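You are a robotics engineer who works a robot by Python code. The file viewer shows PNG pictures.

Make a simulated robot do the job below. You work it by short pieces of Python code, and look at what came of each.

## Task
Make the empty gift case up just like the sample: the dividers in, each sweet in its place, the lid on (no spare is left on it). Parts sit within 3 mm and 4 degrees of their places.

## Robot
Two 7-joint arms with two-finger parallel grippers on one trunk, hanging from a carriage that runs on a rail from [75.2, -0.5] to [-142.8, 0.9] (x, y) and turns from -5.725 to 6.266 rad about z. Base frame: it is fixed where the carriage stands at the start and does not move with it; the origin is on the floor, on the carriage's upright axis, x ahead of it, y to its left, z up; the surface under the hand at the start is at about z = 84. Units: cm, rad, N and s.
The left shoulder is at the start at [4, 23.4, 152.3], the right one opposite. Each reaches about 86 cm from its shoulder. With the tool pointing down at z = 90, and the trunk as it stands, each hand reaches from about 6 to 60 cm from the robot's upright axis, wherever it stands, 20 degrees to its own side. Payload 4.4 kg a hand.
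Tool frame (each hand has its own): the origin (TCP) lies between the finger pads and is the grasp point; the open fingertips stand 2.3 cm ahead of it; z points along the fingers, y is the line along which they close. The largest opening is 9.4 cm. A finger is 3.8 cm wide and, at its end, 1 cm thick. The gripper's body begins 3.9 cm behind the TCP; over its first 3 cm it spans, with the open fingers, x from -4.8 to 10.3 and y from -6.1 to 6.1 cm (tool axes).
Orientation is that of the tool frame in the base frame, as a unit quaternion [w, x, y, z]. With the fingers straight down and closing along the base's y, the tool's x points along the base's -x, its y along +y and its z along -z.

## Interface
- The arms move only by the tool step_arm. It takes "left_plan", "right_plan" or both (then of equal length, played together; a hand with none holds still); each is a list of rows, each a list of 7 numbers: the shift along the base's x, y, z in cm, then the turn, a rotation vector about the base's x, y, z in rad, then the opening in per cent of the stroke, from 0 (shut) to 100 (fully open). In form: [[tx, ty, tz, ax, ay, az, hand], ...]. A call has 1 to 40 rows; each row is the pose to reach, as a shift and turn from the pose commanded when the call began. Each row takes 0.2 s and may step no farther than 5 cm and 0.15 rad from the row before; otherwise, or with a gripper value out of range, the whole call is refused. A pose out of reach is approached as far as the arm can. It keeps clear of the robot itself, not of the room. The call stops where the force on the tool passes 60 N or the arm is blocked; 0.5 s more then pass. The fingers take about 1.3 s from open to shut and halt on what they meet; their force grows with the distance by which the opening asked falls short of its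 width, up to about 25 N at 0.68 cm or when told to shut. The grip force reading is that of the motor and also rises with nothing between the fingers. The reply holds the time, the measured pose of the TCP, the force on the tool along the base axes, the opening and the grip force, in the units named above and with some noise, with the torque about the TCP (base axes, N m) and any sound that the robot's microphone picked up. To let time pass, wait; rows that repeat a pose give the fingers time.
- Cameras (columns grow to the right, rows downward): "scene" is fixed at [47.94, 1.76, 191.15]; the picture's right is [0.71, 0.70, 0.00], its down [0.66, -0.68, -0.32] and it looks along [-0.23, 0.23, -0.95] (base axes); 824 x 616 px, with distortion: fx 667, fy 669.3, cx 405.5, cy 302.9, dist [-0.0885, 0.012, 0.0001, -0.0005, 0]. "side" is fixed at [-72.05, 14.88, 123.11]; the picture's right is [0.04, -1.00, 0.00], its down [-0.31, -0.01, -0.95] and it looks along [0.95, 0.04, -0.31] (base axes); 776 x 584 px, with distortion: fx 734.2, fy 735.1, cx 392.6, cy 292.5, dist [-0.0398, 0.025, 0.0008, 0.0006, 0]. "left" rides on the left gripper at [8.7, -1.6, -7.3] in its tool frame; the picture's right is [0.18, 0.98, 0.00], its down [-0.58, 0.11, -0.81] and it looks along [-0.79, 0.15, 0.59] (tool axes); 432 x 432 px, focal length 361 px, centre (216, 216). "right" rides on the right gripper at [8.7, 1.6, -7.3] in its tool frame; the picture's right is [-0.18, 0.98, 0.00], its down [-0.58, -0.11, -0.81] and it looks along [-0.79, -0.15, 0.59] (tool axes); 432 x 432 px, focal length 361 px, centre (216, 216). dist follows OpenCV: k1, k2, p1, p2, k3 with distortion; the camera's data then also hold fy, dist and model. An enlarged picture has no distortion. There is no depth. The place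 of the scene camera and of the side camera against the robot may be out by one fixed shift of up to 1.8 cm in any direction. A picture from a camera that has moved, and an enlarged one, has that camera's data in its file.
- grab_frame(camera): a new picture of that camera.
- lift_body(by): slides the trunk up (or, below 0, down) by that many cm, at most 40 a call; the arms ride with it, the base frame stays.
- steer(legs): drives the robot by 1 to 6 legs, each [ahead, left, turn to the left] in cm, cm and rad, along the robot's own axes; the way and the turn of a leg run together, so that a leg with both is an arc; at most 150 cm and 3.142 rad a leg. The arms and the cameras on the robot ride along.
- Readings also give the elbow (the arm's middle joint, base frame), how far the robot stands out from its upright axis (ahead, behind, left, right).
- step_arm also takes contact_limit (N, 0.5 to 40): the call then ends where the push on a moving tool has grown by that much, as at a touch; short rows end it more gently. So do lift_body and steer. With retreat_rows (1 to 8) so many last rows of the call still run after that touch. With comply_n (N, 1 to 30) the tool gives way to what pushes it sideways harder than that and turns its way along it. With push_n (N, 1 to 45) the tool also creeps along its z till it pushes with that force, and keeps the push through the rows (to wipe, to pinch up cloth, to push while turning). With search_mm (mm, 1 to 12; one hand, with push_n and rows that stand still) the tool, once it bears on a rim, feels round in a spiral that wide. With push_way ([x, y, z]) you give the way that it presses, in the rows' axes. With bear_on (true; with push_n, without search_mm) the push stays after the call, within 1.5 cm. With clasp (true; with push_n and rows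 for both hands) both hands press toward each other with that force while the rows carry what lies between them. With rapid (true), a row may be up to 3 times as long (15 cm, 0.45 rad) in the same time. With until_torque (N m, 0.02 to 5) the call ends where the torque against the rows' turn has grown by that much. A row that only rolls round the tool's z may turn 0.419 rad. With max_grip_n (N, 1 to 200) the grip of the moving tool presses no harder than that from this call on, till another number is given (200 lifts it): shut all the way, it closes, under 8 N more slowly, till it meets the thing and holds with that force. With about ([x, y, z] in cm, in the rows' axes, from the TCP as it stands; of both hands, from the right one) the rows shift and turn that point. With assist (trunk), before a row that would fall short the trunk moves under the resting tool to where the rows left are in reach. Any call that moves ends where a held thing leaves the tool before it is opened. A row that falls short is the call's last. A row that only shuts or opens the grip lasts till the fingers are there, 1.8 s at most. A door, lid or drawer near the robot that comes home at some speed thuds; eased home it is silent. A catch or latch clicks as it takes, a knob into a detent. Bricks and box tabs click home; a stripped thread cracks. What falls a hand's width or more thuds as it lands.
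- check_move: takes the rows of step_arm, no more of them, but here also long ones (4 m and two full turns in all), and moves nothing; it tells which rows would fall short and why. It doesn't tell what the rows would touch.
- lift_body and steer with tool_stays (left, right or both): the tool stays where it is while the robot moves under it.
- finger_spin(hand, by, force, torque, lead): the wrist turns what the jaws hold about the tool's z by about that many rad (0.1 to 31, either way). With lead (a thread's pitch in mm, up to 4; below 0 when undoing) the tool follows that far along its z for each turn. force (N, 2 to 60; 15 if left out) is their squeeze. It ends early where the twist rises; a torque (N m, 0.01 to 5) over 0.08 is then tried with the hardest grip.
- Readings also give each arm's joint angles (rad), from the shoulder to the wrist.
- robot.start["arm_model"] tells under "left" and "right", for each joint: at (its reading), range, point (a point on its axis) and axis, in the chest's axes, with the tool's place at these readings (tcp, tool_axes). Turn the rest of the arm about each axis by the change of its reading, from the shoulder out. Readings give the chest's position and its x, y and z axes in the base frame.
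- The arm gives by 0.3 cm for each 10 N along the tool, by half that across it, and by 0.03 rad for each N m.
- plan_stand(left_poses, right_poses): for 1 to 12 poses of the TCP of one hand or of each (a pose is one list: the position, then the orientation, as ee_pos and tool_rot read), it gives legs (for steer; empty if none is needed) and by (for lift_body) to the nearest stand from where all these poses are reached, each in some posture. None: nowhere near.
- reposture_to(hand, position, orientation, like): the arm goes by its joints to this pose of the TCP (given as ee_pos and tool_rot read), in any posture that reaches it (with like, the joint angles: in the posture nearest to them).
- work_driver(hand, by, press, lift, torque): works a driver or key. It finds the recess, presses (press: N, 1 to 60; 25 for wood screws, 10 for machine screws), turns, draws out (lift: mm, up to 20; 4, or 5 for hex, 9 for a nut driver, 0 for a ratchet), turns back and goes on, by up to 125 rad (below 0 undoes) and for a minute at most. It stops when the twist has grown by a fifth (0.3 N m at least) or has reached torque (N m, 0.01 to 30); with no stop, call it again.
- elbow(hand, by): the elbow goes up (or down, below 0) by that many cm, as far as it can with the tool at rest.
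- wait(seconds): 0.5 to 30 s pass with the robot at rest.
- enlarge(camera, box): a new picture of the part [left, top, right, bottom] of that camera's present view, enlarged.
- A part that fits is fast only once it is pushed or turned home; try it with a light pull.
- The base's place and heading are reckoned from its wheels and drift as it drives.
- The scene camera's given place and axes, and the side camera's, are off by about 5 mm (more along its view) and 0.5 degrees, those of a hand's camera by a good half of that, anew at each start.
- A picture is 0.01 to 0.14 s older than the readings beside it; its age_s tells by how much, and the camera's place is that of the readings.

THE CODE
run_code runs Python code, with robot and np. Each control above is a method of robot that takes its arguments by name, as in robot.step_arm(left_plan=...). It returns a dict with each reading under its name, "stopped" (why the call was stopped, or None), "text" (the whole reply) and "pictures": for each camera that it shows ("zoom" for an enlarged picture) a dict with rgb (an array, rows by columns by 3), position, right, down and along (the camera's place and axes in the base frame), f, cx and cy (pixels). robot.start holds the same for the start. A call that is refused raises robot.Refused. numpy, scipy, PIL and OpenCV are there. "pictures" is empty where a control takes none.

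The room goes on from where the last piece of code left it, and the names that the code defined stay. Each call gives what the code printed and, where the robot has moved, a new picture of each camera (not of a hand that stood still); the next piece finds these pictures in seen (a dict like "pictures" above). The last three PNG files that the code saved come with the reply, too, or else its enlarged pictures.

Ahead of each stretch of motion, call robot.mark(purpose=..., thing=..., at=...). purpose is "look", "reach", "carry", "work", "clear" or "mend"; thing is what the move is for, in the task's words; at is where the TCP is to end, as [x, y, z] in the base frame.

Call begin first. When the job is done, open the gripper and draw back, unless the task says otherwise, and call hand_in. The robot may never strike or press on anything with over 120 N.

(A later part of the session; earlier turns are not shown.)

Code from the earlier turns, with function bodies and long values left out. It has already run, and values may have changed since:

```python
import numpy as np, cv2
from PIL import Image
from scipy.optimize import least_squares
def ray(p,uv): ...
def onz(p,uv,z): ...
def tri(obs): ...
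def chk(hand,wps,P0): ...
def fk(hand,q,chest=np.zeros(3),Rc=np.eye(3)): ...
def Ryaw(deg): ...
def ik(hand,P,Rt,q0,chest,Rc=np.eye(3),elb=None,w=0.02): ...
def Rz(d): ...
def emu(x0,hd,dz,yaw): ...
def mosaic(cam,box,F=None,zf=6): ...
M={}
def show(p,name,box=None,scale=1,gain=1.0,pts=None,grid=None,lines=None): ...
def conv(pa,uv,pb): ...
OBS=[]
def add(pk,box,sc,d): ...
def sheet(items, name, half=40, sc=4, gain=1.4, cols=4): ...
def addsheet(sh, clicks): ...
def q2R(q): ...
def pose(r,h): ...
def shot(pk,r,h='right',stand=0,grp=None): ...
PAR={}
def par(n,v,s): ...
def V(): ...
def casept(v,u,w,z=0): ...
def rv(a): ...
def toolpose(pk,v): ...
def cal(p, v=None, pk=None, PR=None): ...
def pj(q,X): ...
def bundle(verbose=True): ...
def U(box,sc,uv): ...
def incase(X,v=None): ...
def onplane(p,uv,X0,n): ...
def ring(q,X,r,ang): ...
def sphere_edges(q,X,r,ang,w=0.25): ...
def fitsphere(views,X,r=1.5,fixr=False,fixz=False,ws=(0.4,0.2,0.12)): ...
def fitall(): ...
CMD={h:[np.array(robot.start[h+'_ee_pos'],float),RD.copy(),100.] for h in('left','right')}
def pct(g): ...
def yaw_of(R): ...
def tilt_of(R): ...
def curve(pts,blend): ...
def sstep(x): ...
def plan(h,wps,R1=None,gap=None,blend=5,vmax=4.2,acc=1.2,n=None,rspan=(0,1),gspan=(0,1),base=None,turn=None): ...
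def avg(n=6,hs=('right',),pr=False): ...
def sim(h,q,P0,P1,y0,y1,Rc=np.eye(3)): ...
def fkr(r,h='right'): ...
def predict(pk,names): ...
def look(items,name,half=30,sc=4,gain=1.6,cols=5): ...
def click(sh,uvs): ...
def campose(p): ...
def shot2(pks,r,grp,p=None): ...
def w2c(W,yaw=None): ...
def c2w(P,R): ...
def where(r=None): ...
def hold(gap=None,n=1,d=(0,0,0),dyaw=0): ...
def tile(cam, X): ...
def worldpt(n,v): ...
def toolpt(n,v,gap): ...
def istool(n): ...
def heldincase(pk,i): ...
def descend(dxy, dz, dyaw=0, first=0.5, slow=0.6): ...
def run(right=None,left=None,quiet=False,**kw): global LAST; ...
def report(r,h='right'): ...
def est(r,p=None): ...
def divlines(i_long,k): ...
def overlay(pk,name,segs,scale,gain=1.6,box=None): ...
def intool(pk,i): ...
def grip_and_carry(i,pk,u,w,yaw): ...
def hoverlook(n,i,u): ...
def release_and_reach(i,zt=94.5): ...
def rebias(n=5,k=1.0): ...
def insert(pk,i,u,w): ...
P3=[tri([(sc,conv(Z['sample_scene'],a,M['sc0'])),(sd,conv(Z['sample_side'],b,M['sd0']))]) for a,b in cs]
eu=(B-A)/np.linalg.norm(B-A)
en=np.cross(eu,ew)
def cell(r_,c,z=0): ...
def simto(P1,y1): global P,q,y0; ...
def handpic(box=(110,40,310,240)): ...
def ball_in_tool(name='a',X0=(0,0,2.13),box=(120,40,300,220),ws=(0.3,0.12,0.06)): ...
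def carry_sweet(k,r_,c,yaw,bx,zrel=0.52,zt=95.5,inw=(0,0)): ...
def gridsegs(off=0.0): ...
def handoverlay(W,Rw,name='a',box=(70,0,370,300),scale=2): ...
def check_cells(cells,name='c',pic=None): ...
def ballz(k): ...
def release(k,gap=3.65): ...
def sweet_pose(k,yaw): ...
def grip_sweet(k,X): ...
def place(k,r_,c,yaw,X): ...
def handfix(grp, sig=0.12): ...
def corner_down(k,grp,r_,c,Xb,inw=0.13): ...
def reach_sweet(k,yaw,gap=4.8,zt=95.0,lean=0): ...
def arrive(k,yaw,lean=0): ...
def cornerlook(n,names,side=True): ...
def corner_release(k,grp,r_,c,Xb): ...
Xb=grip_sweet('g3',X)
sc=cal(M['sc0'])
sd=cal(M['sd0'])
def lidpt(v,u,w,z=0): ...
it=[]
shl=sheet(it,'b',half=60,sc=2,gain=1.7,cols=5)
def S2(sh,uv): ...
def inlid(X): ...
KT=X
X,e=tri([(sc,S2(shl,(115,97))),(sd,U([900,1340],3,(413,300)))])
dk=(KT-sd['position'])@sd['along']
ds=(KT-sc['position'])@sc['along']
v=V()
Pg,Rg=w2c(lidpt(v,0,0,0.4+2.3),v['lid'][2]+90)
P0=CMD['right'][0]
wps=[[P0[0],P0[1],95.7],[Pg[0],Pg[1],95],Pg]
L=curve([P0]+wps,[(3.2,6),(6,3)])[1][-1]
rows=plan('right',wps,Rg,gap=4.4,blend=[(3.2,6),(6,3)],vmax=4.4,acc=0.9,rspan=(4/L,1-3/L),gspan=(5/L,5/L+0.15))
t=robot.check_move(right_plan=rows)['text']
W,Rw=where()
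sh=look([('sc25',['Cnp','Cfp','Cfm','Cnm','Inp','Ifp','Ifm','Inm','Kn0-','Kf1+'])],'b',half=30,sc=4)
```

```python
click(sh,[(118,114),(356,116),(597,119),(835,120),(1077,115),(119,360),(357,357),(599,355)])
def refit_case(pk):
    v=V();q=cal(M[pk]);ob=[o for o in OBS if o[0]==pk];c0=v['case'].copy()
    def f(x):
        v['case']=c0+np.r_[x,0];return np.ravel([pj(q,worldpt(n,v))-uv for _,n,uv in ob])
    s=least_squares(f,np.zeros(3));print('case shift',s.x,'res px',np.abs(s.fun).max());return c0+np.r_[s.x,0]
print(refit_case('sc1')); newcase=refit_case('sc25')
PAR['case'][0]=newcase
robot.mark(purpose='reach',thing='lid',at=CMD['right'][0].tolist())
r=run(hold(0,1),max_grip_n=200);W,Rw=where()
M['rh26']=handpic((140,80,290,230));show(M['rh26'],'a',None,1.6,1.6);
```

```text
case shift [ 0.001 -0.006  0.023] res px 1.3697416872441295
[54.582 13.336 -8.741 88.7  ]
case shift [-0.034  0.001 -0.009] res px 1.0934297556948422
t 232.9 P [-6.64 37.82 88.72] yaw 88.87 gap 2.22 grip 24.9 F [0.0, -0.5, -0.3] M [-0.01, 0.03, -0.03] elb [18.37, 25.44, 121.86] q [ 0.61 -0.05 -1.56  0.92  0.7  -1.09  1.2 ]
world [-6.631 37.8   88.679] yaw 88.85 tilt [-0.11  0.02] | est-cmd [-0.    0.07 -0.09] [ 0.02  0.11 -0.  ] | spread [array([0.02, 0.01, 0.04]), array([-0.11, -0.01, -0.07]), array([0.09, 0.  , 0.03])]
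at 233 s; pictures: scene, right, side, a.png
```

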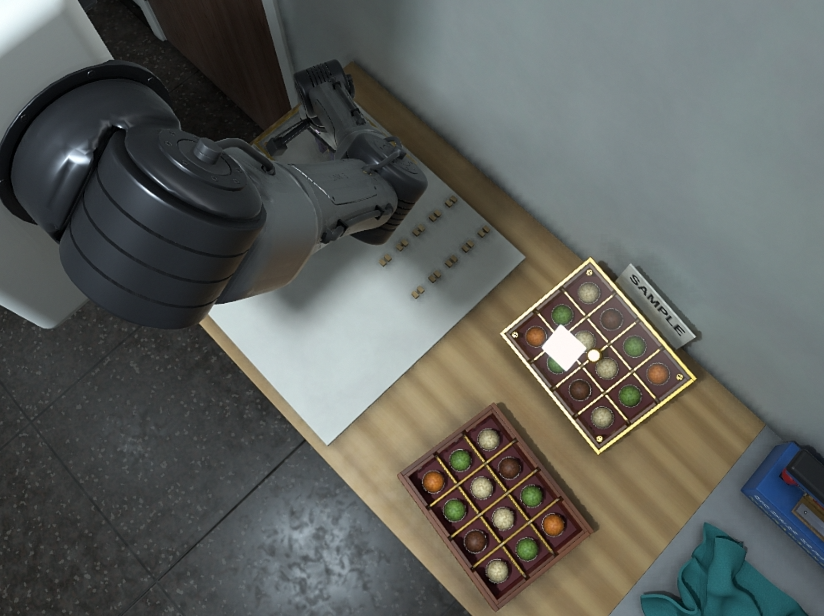

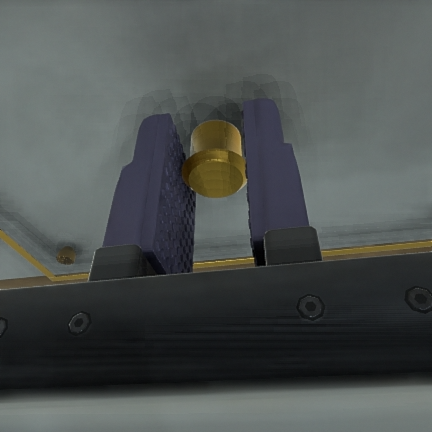

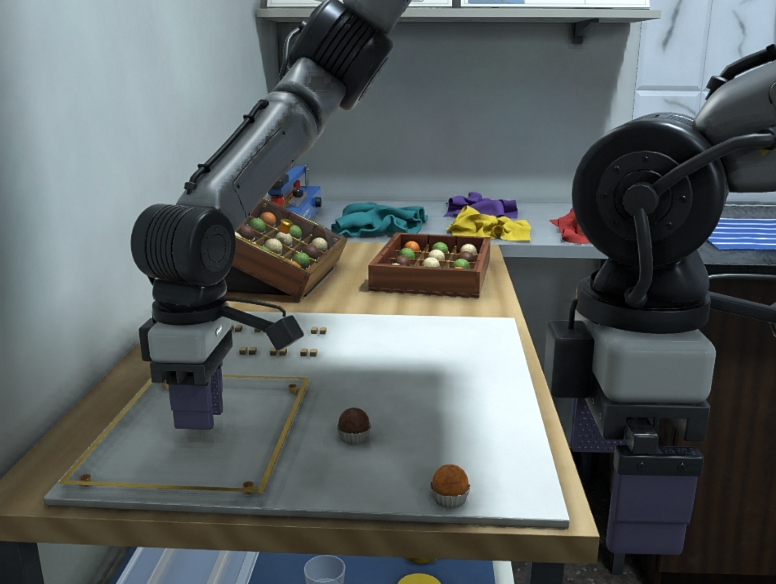

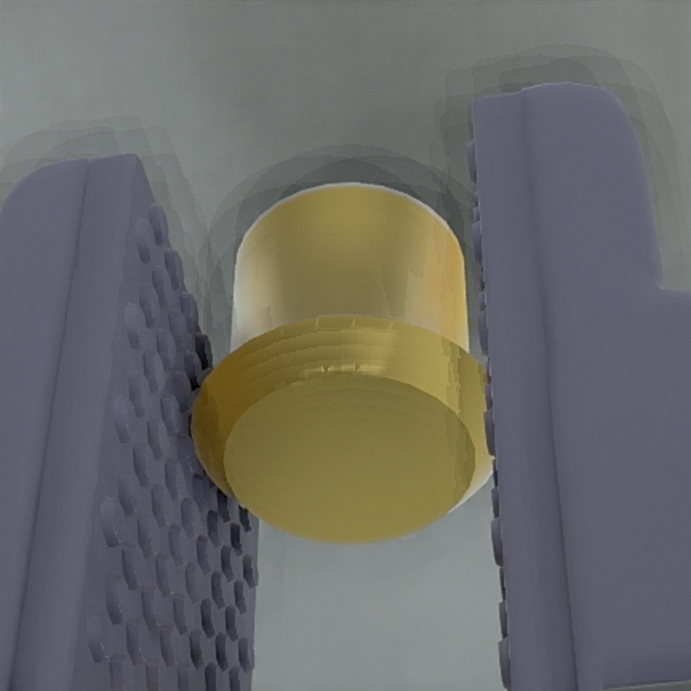

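```python
v=V();yw=v['case'][2]+90
Ph,Rh=w2c(casept(v,0,0,4.45)-Ryaw(yw)@[0.07,0,0],yw);P0=CMD['right'][0]
wps=[[P0[0],P0[1],96.5],[Ph[0],Ph[1],96.8],Ph];bl=[(5,6),(7,2.6)]
rows=plan('right',wps,Rh,blend=bl,vmax=3.6,acc=0.5,rspan=(0.1,0.9));print(len(rows))
t=robot.check_move(right_plan=rows)['text'];print(t);assert 'every' in t
robot.mark(purpose='carry',thing='lid',at=Ph.tolist())
r=run(rows);W,Rw=where()
M['sc27']=mosaic('scene',[392,397,602,614]);M['sd27']=mosaic('side',[362,200,500,300])
v=V()
def lidcorners(pks,c,name='b'):
    it=[]
    for pk in pks:
        q=cal(M[pk])
        for i,(su,sw) in enumerate([(-1,1),(1,1),(1,-1),(-1,-1)]): it.append((M[pk],pj(q,casept(V(),c[0]+su*v['ldim'][0],c[1]+sw*v['ldim'][1],c[2])),pk+' L%d'%i))
    return sheet(it,name,half=50,sc=3,gain=1.5)
shL=lidcorners(['sc27','sd27'],(0,0,1.83))
show(M['sd27'],'a',None,1.3,1.5);
```

```text
28
every row is in reach
t 238.9 P [54.51 13.32 93.1 ] yaw 81.56 gap 2.19 grip 25.2 F [-0.4, -0.2, -2.9] M [0.0, -0.02, 0.04] elb [59.12, 7.64, 141.29] q [ 0.35  1.33 -1.74  1.57  0.71 -0.3   1.08]
world [54.593 13.345 93.142] yaw 81.50 tilt [ 0.06 -0.27] | est-cmd [ 0.03 -0.07 -0.01] [-0.27 -0.06  0.27] | spread [array([-0.06, -0.05, -0.04]), array([-0.04,  0.03,  0.05]), array([ 0.1 ,  0.02, -0.  ])]
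at 239 s; pictures: scene, right, side, b.png, a.png
```

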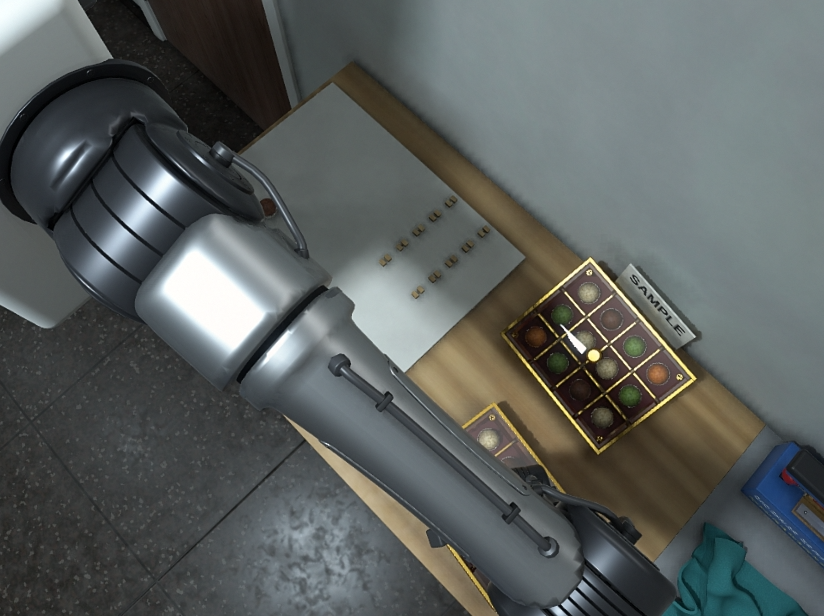

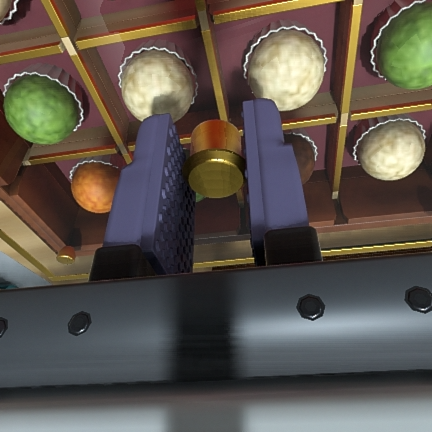

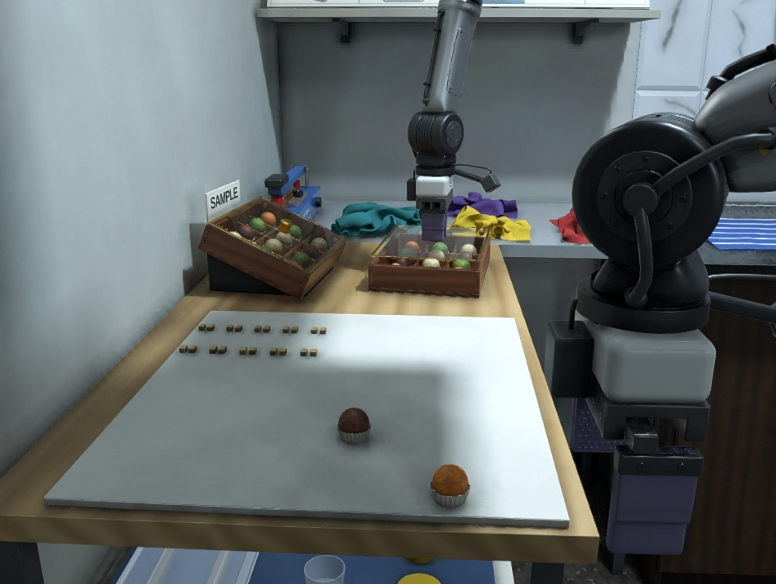

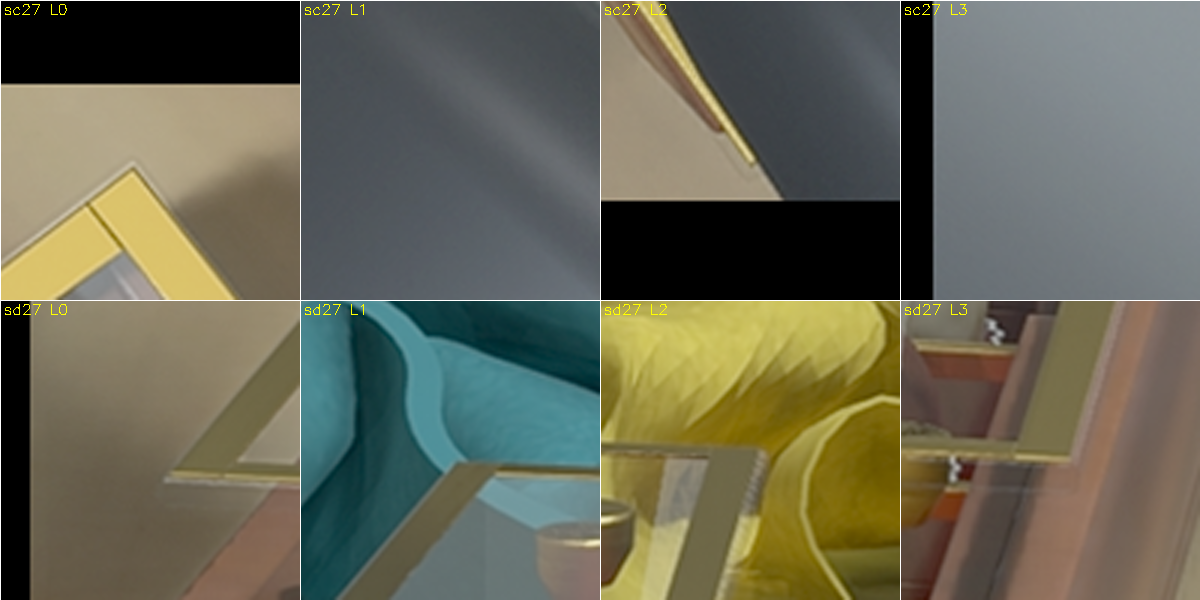

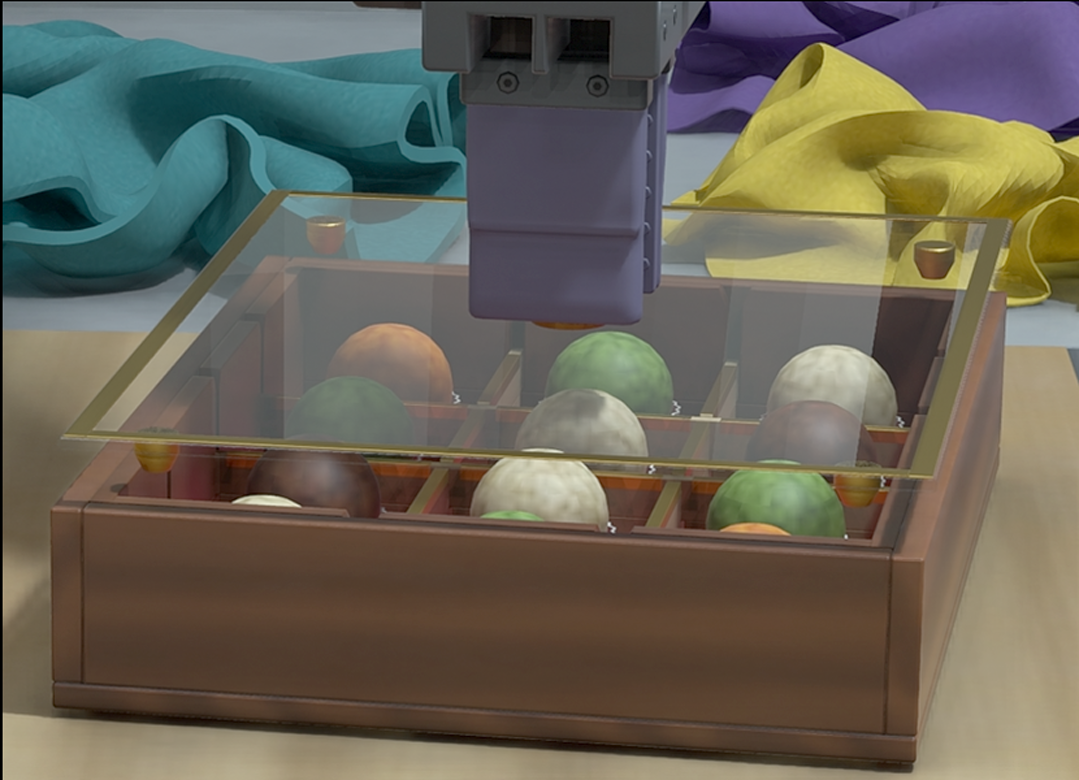

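```python
def fitlid(obs,x0):
    v=V();sg=[(-1,1),(1,1),(1,-1),(-1,-1)]
    def f(x):
        out=[]
        for pk,i,uv in obs:
            p=rv(np.radians(x[3:]))@np.array([sg[i][0]*v['ldim'][0],sg[i][1]*v['ldim'][1],0])+x[:3]
            out+=list(pj(cal(M[pk]),casept(v,*p))-uv)
        return np.array(out)
    s=least_squares(f,np.array(x0,float));print('lid u,w,z',s.x[:3],'rot deg',s.x[3:],'res px',s.fun.round(1));return s.x
obs=[('sc27',0,S2(shL,(133,168))),('sc27',2,S2(shL,(752,166))),('sd27',0,S2(shL,(170,474))),('sd27',1,S2(shL,(457,462))),('sd27',2,S2(shL,(758,450))),('sd27',3,S2(shL,(1069,458)))]
xl=fitlid(obs,[0,0,1.8,0,0,0])
```

```text
lid u,w,z [ 0.048 -0.119  1.721] rot deg [-0.357 -0.202  0.247] res px [-0.  -0.2  0.1  0.1 -0.1 -0.2 -0.2  0.3  0.3 -0.2  0.   0.2]
at 239 s; pictures: none, as the robot has not moved
```

```python
v=V();Rc_=Rz(v['case'][2]);d=Rc_@[-0.85*xl[0],-0.85*xl[1],0];w_=Rc_@np.radians([0.25,0.1,-0.2])
zs=[0.2,0.45,0.7,0.95,1.15,1.35,1.5,1.65,1.8]
rows=[[float(a) for a in np.r_[d[:2]*min(1,z/0.45),-z,w_*min(1,z/0.45),0]] for z in zs]
robot.mark(purpose='carry',thing='lid',at=(CMD['right'][0]+d-[0,0,1.4]).tolist())
r=run(rows,contact_limit=9);W,Rw=where();print(incase(W))
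M['sc28']=mosaic('scene',[392,397,602,614]);M['sd28']=mosaic('side',[362,200,500,300])
shL=lidcorners(['sc28','sd28'],(0,0,0.33))
show(M['sd28'],'a',None,1.3,1.5);
```

```text
t 241.2 P [54.64 13.53 91.67] yaw 80.99 gap 2.19 grip 25.0 F [-0.3, -0.4, -0.2] M [-0.04, -0.06, 0.04] elb [58.58, 7.75, 140.12] q [ 0.34  1.3  -1.74  1.52  0.72 -0.27  1.08]
  >> ["stopped in row 9 (right hand): the force on the tool changed by as much as was asked; the commanded pose now lies on the row's line, as far along as the tool got"]
world [54.656 13.502 91.748] yaw 80.97 tilt [-0.15  0.05] | est-cmd [ 0.12 -0.02  0.02] [-0.21  0.09 -0.06] | spread [array([ 0.01,  0.01, -0.08]), array([-0.1 , -0.02,  0.04]), array([0.1 , 0.02, 0.04])]
[0.083 0.174 3.048]
at 241 s; pictures: scene, right, side, b.png, a.png
```

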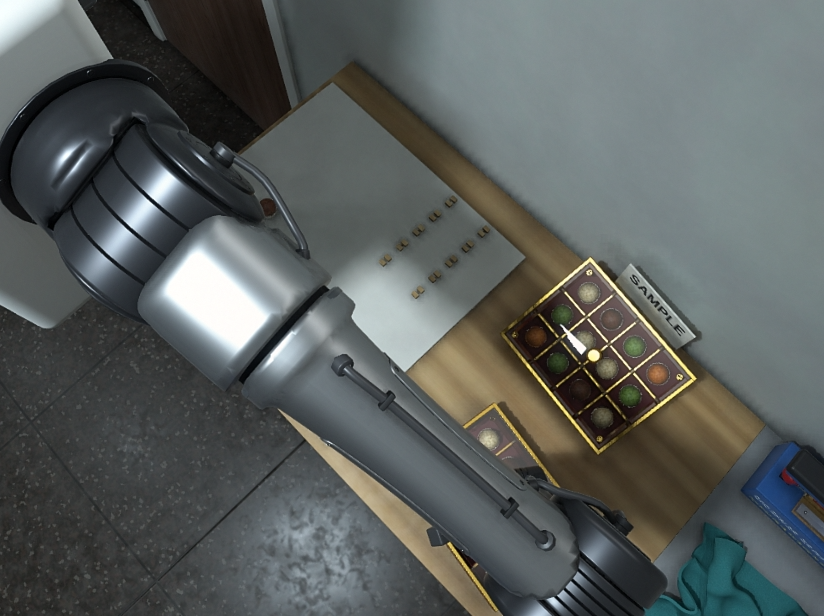

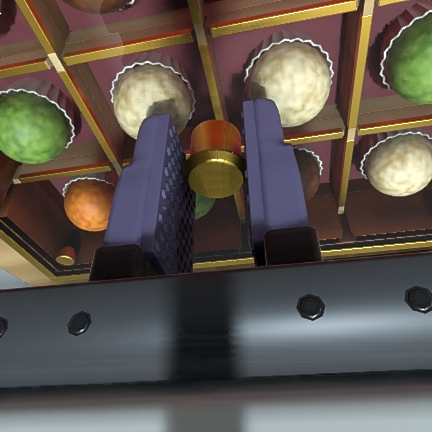

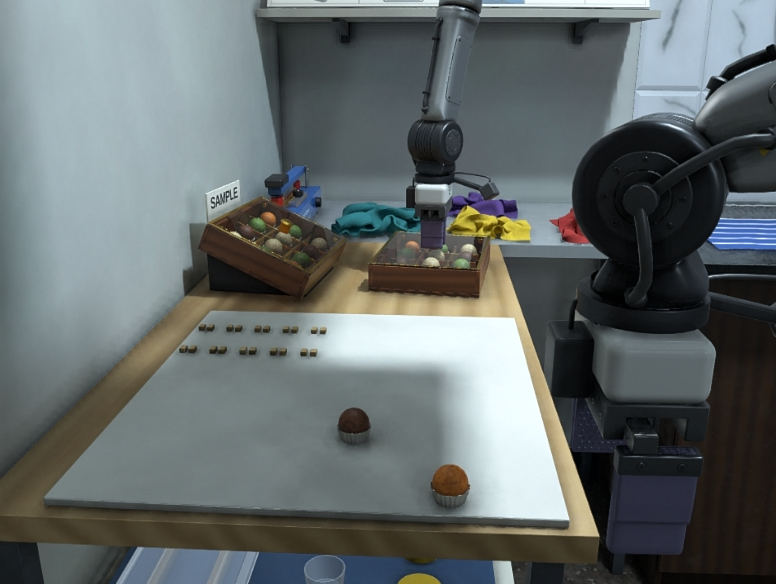

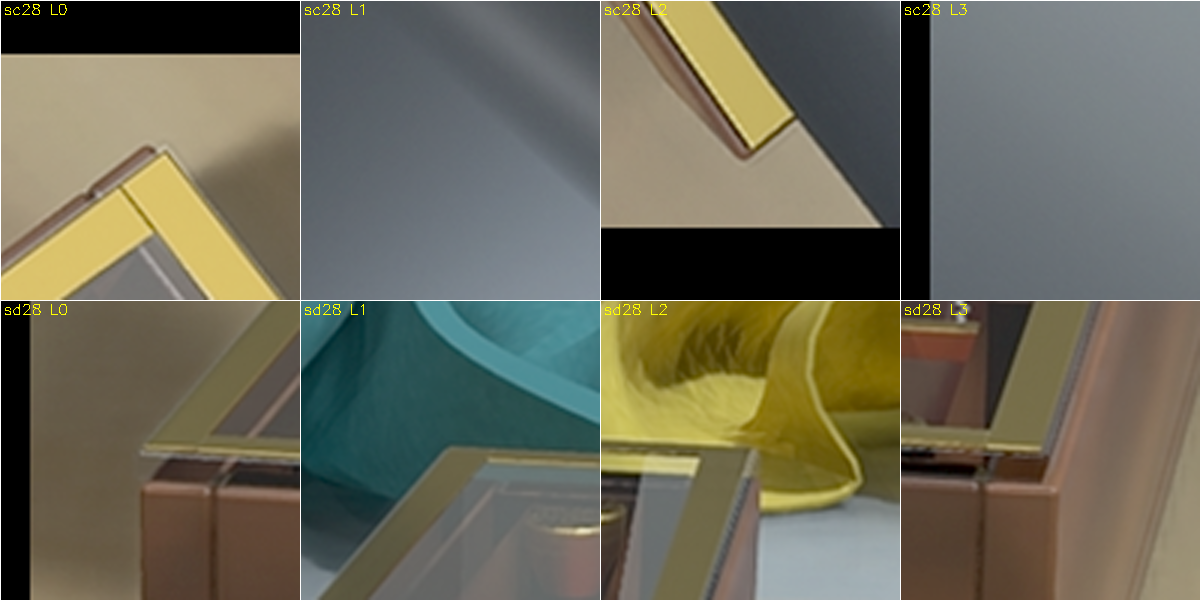

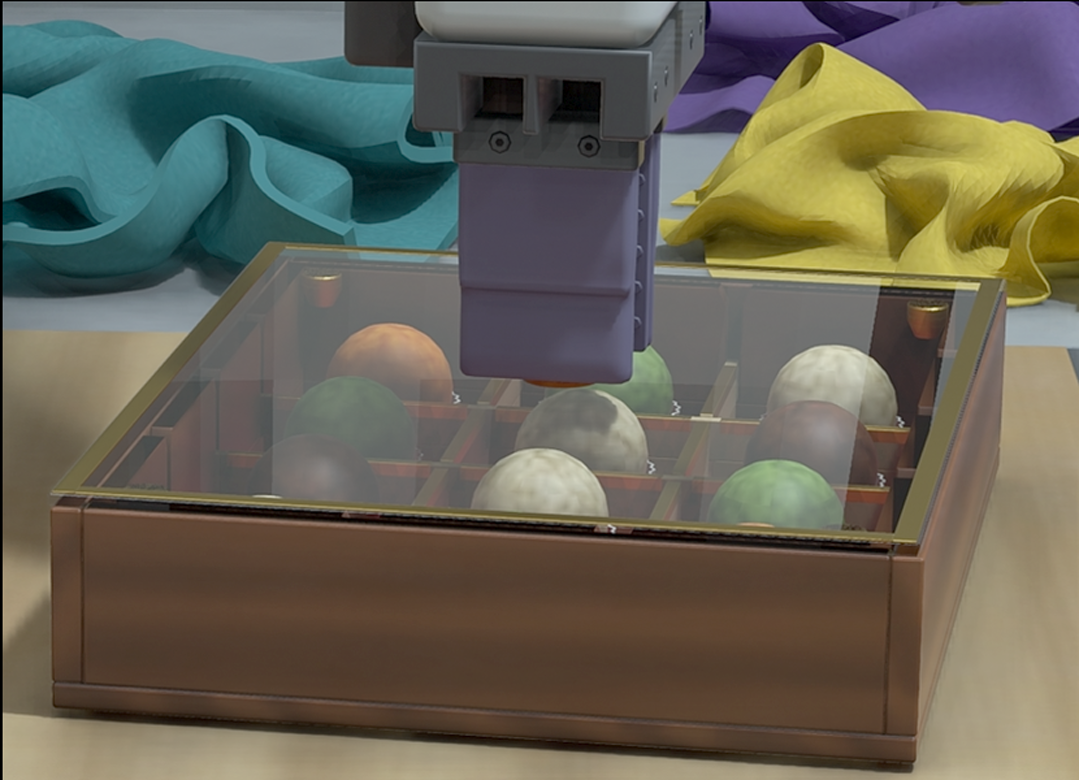

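```python
obs=[('sc28',0,S2(shL,(165,152))),('sc28',2,S2(shL,(751,150))),('sd28',0,S2(shL,(145,445))),('sd28',1,S2(shL,(445,448))),('sd28',2,S2(shL,(749,449))),('sd28',3,S2(shL,(1042,448)))]
xl=fitlid(obs,[0,0,0.3,0,0,0])
# the sample's lid above its rim, at the low near corner
sd=cal(M['sd0']);A_=P3[0][0]
for uv in[(865,598),(861,617)]: print(onplane(sd,U([1040,170],1.3,uv),A_,eu)@en-A_@en)
show(M['sd0'],'a',[1620,560,1780,720],4,1.6);show(M['sd28'],'b',[620,350,780,510],4,1.6);
```

```text
lid u,w,z [0.034 0.055 0.354] rot deg [ 0.041  0.066 -0.175] res px [-0.2 -0.8  1.   0.1 -0.3  0.   1.3  0.1  0.4  0.1 -0.   0.1]
0.18483384947788295
-0.225401609448042
at 241 s; pictures: a.png, b.png
```

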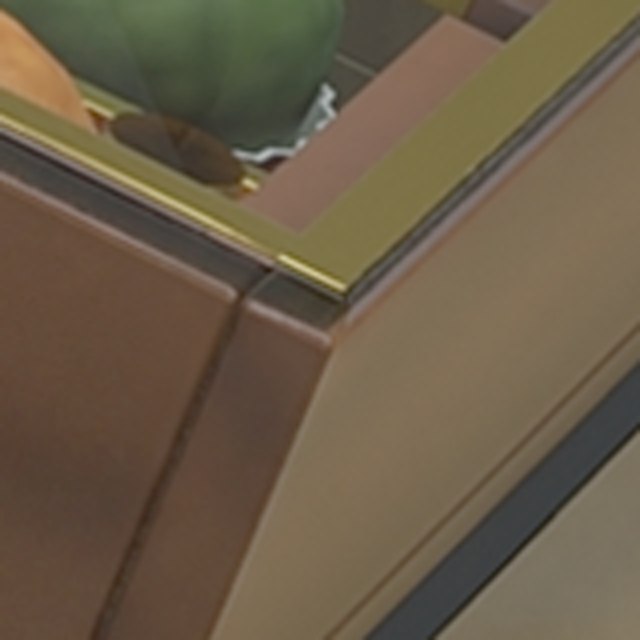

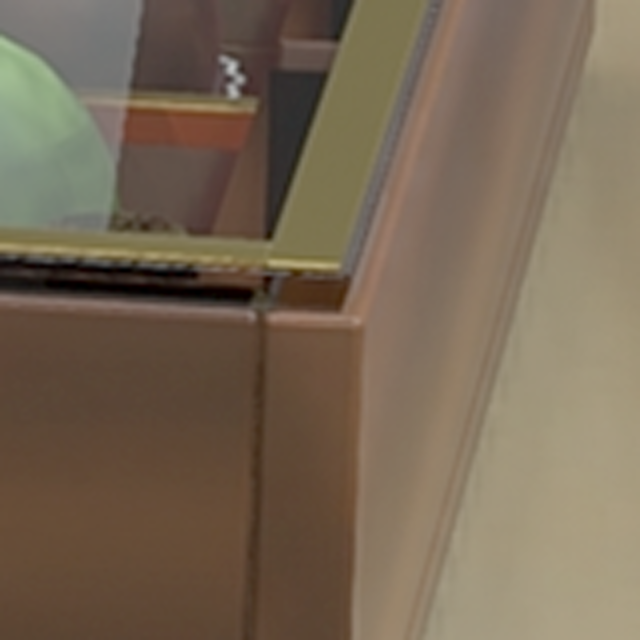

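```python
P0=CMD['right'][0]
robot.mark(purpose='clear',thing='lid',at=[12,20,102])
r=run(hold(4.4,1))
rows=plan('right',[[P0[0],P0[1],100],[12,20,102]],None,gap=9.4,blend=[(4.5,9)],vmax=4.2,acc=0.9,gspan=(0.15,0.8))
t=robot.check_move(right_plan=rows)['text'];print(t);assert 'every' in t
r=run(rows)
M['sc29']=mosaic('scene',[392,397,602,614]);M['sd29']=mosaic('side',[362,200,500,300])
shL=lidcorners(['sc29','sd29'],(0,0,0.33))
res=check_cells([(r_,c) for r_ in(1,0,-1) for c in range(4)],pic=M['sc29'])
p=robot.enlarge(camera='scene',box=[380,240,720,616])['pictures']['zoom'];Image.fromarray(p['rgb']).save('a.png')
```

```text
t 242.0 P [54.52 13.49 91.66] yaw 80.99 gap 4.37 grip 0.0 F [-0.1, -0.1, 0.2] M [0.02, -0.01, 0.01] elb [58.58, 7.75, 140.12] q [ 0.33  1.3  -1.73  1.52  0.71 -0.27  1.08]
every row is in reach
t 245.6 P [ 12.09  20.09 101.93] yaw 80.92 gap 9.36 grip 0.2 F [0.2, 0.3, 0.0] M [-0.02, -0.02, 0.01] elb [44.04, 16.92, 124.03] q [ 0.43  0.67 -1.56  2.14  0.43 -1.48  1.68]
(1, 0) ball off [-0.07  0.09] fit 0.5 rim off [-0.45 -0.15]
(1, 1) ball off [ 0.03 -0.02] fit 0.71 rim off [ 0.01 -0.07]
(1, 2) ball off [-0.06 -0.11] fit 0.48 rim off [-0.07  0.01]
(1, 3) ball off [-0.2  -0.13] fit 0.59 rim off [-0.19 -0.01]
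(0, 0) ball off [-0.01  0.09] fit 0.54 rim off [-0.03 -0.05]
(0, 1) ball off [-0.09  0.03] fit 0.58 rim off [-0.19  0.07]
(0, 2) ball off [ 0.08 -0.19] fit 0.62 rim off [-0.07 -0.11]
(0, 3) ball off [ 0.14 -0.12] fit 0.58 rim off [ 0.15 -0.01]
(-1, 0) ball off [ 0.01 -0.04] fit 0.43 rim off [0.09 0.07]
(-1, 1) ball off [-0.02 -0.07] fit 0.5 rim off [-0.05  0.13]
(-1, 2) ball off [0.03 0.03] fit 0.5 rim off [ 0.01 -0.11]
(-1, 3) ball off [-0.13 -0.22] fit 0.43 rim off [-0.09 -0.07]
at 246 s; pictures: scene, right, side, b.png, c.png, a.png
```

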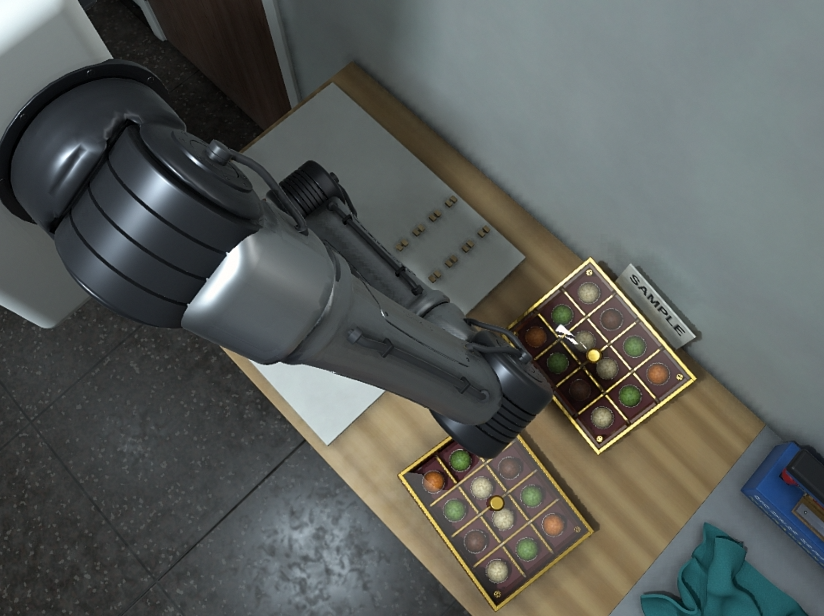

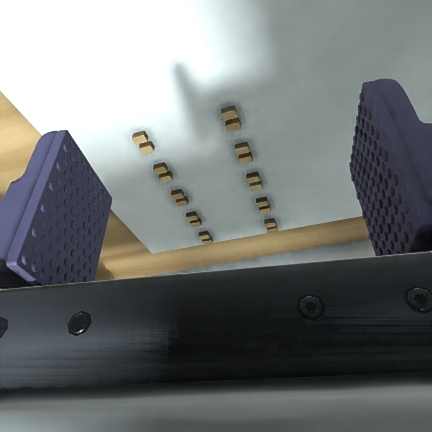

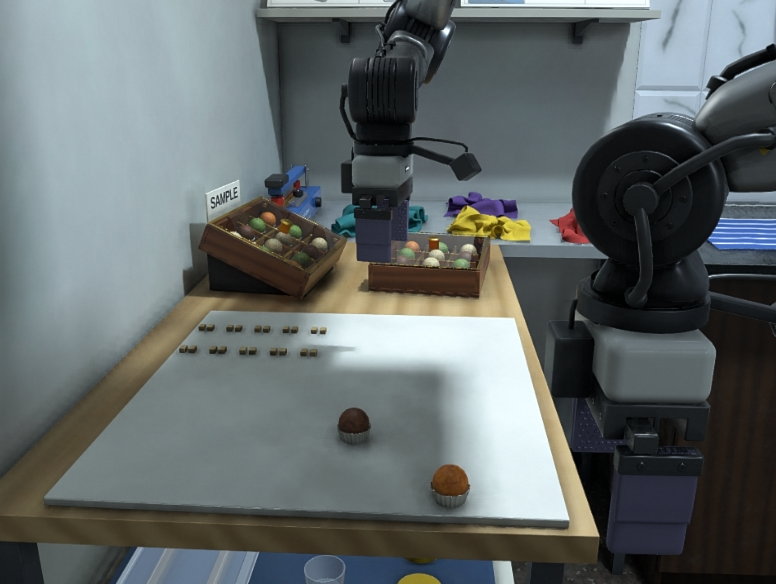

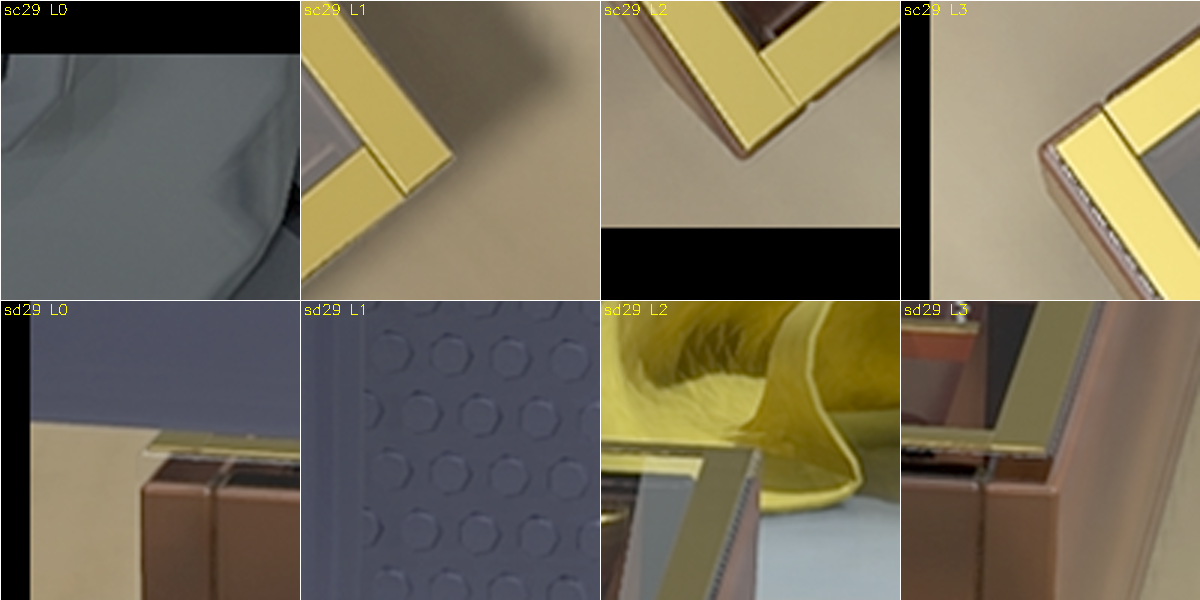

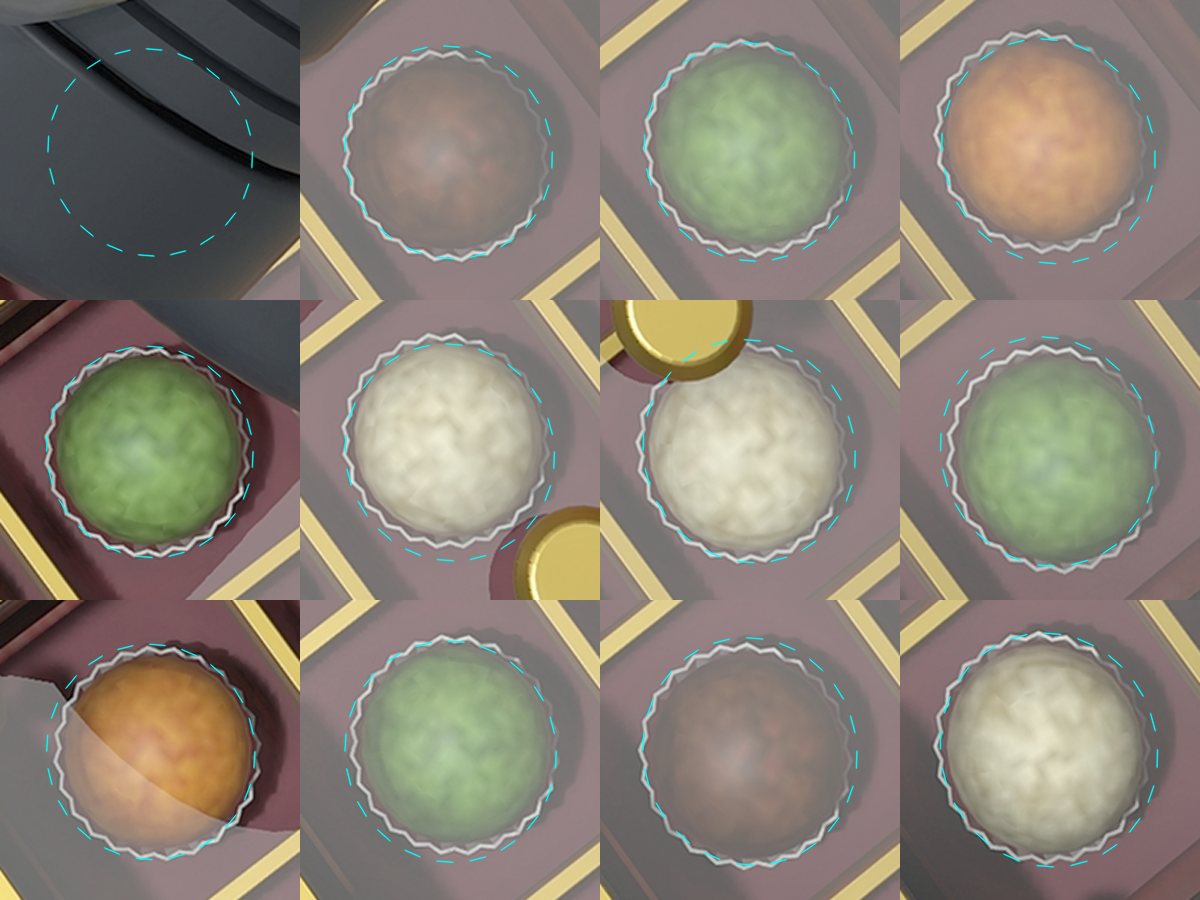

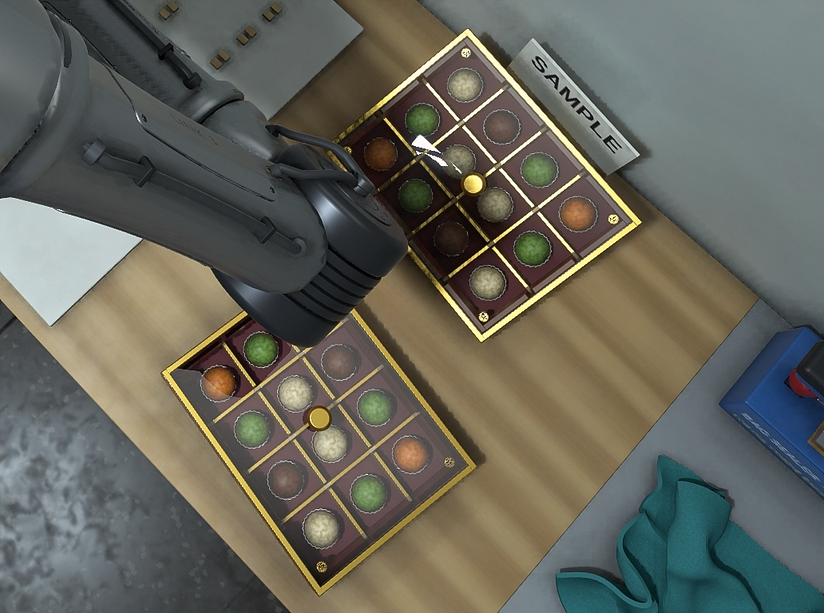

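```python
check_cells([(1,0)],pic=M['sc28'])
obs=[('sc29',1,S2(shL,(452,156))),('sc29',2,S2(shL,(747,151))),('sc29',3,S2(shL,(1055,145))),('sd29',0,S2(shL,(145,446))),('sd29',2,S2(shL,(752,450))),('sd29',3,S2(shL,(1045,449)))]
fitlid(obs,[0,0,0.3,0,0,0]);
```

```text
(1, 0) ball off [-0.03 -0.01] fit 0.64 rim off [0.07 0.03]
lid u,w,z [0.006 0.022 0.35 ] rot deg [ 0.013  0.091 -0.181] res px [ 0.3  0.3  0.4 -0.5 -0.1 -0.4  0.6  0.1  0.4  0.1  0.1 -0.1]
at 246 s; pictures: c.png
```

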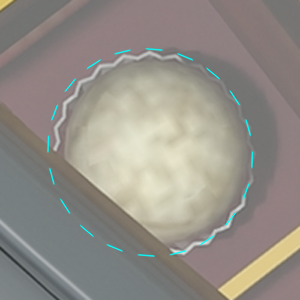

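Request:
hand_in()

```text
Handed in.
```

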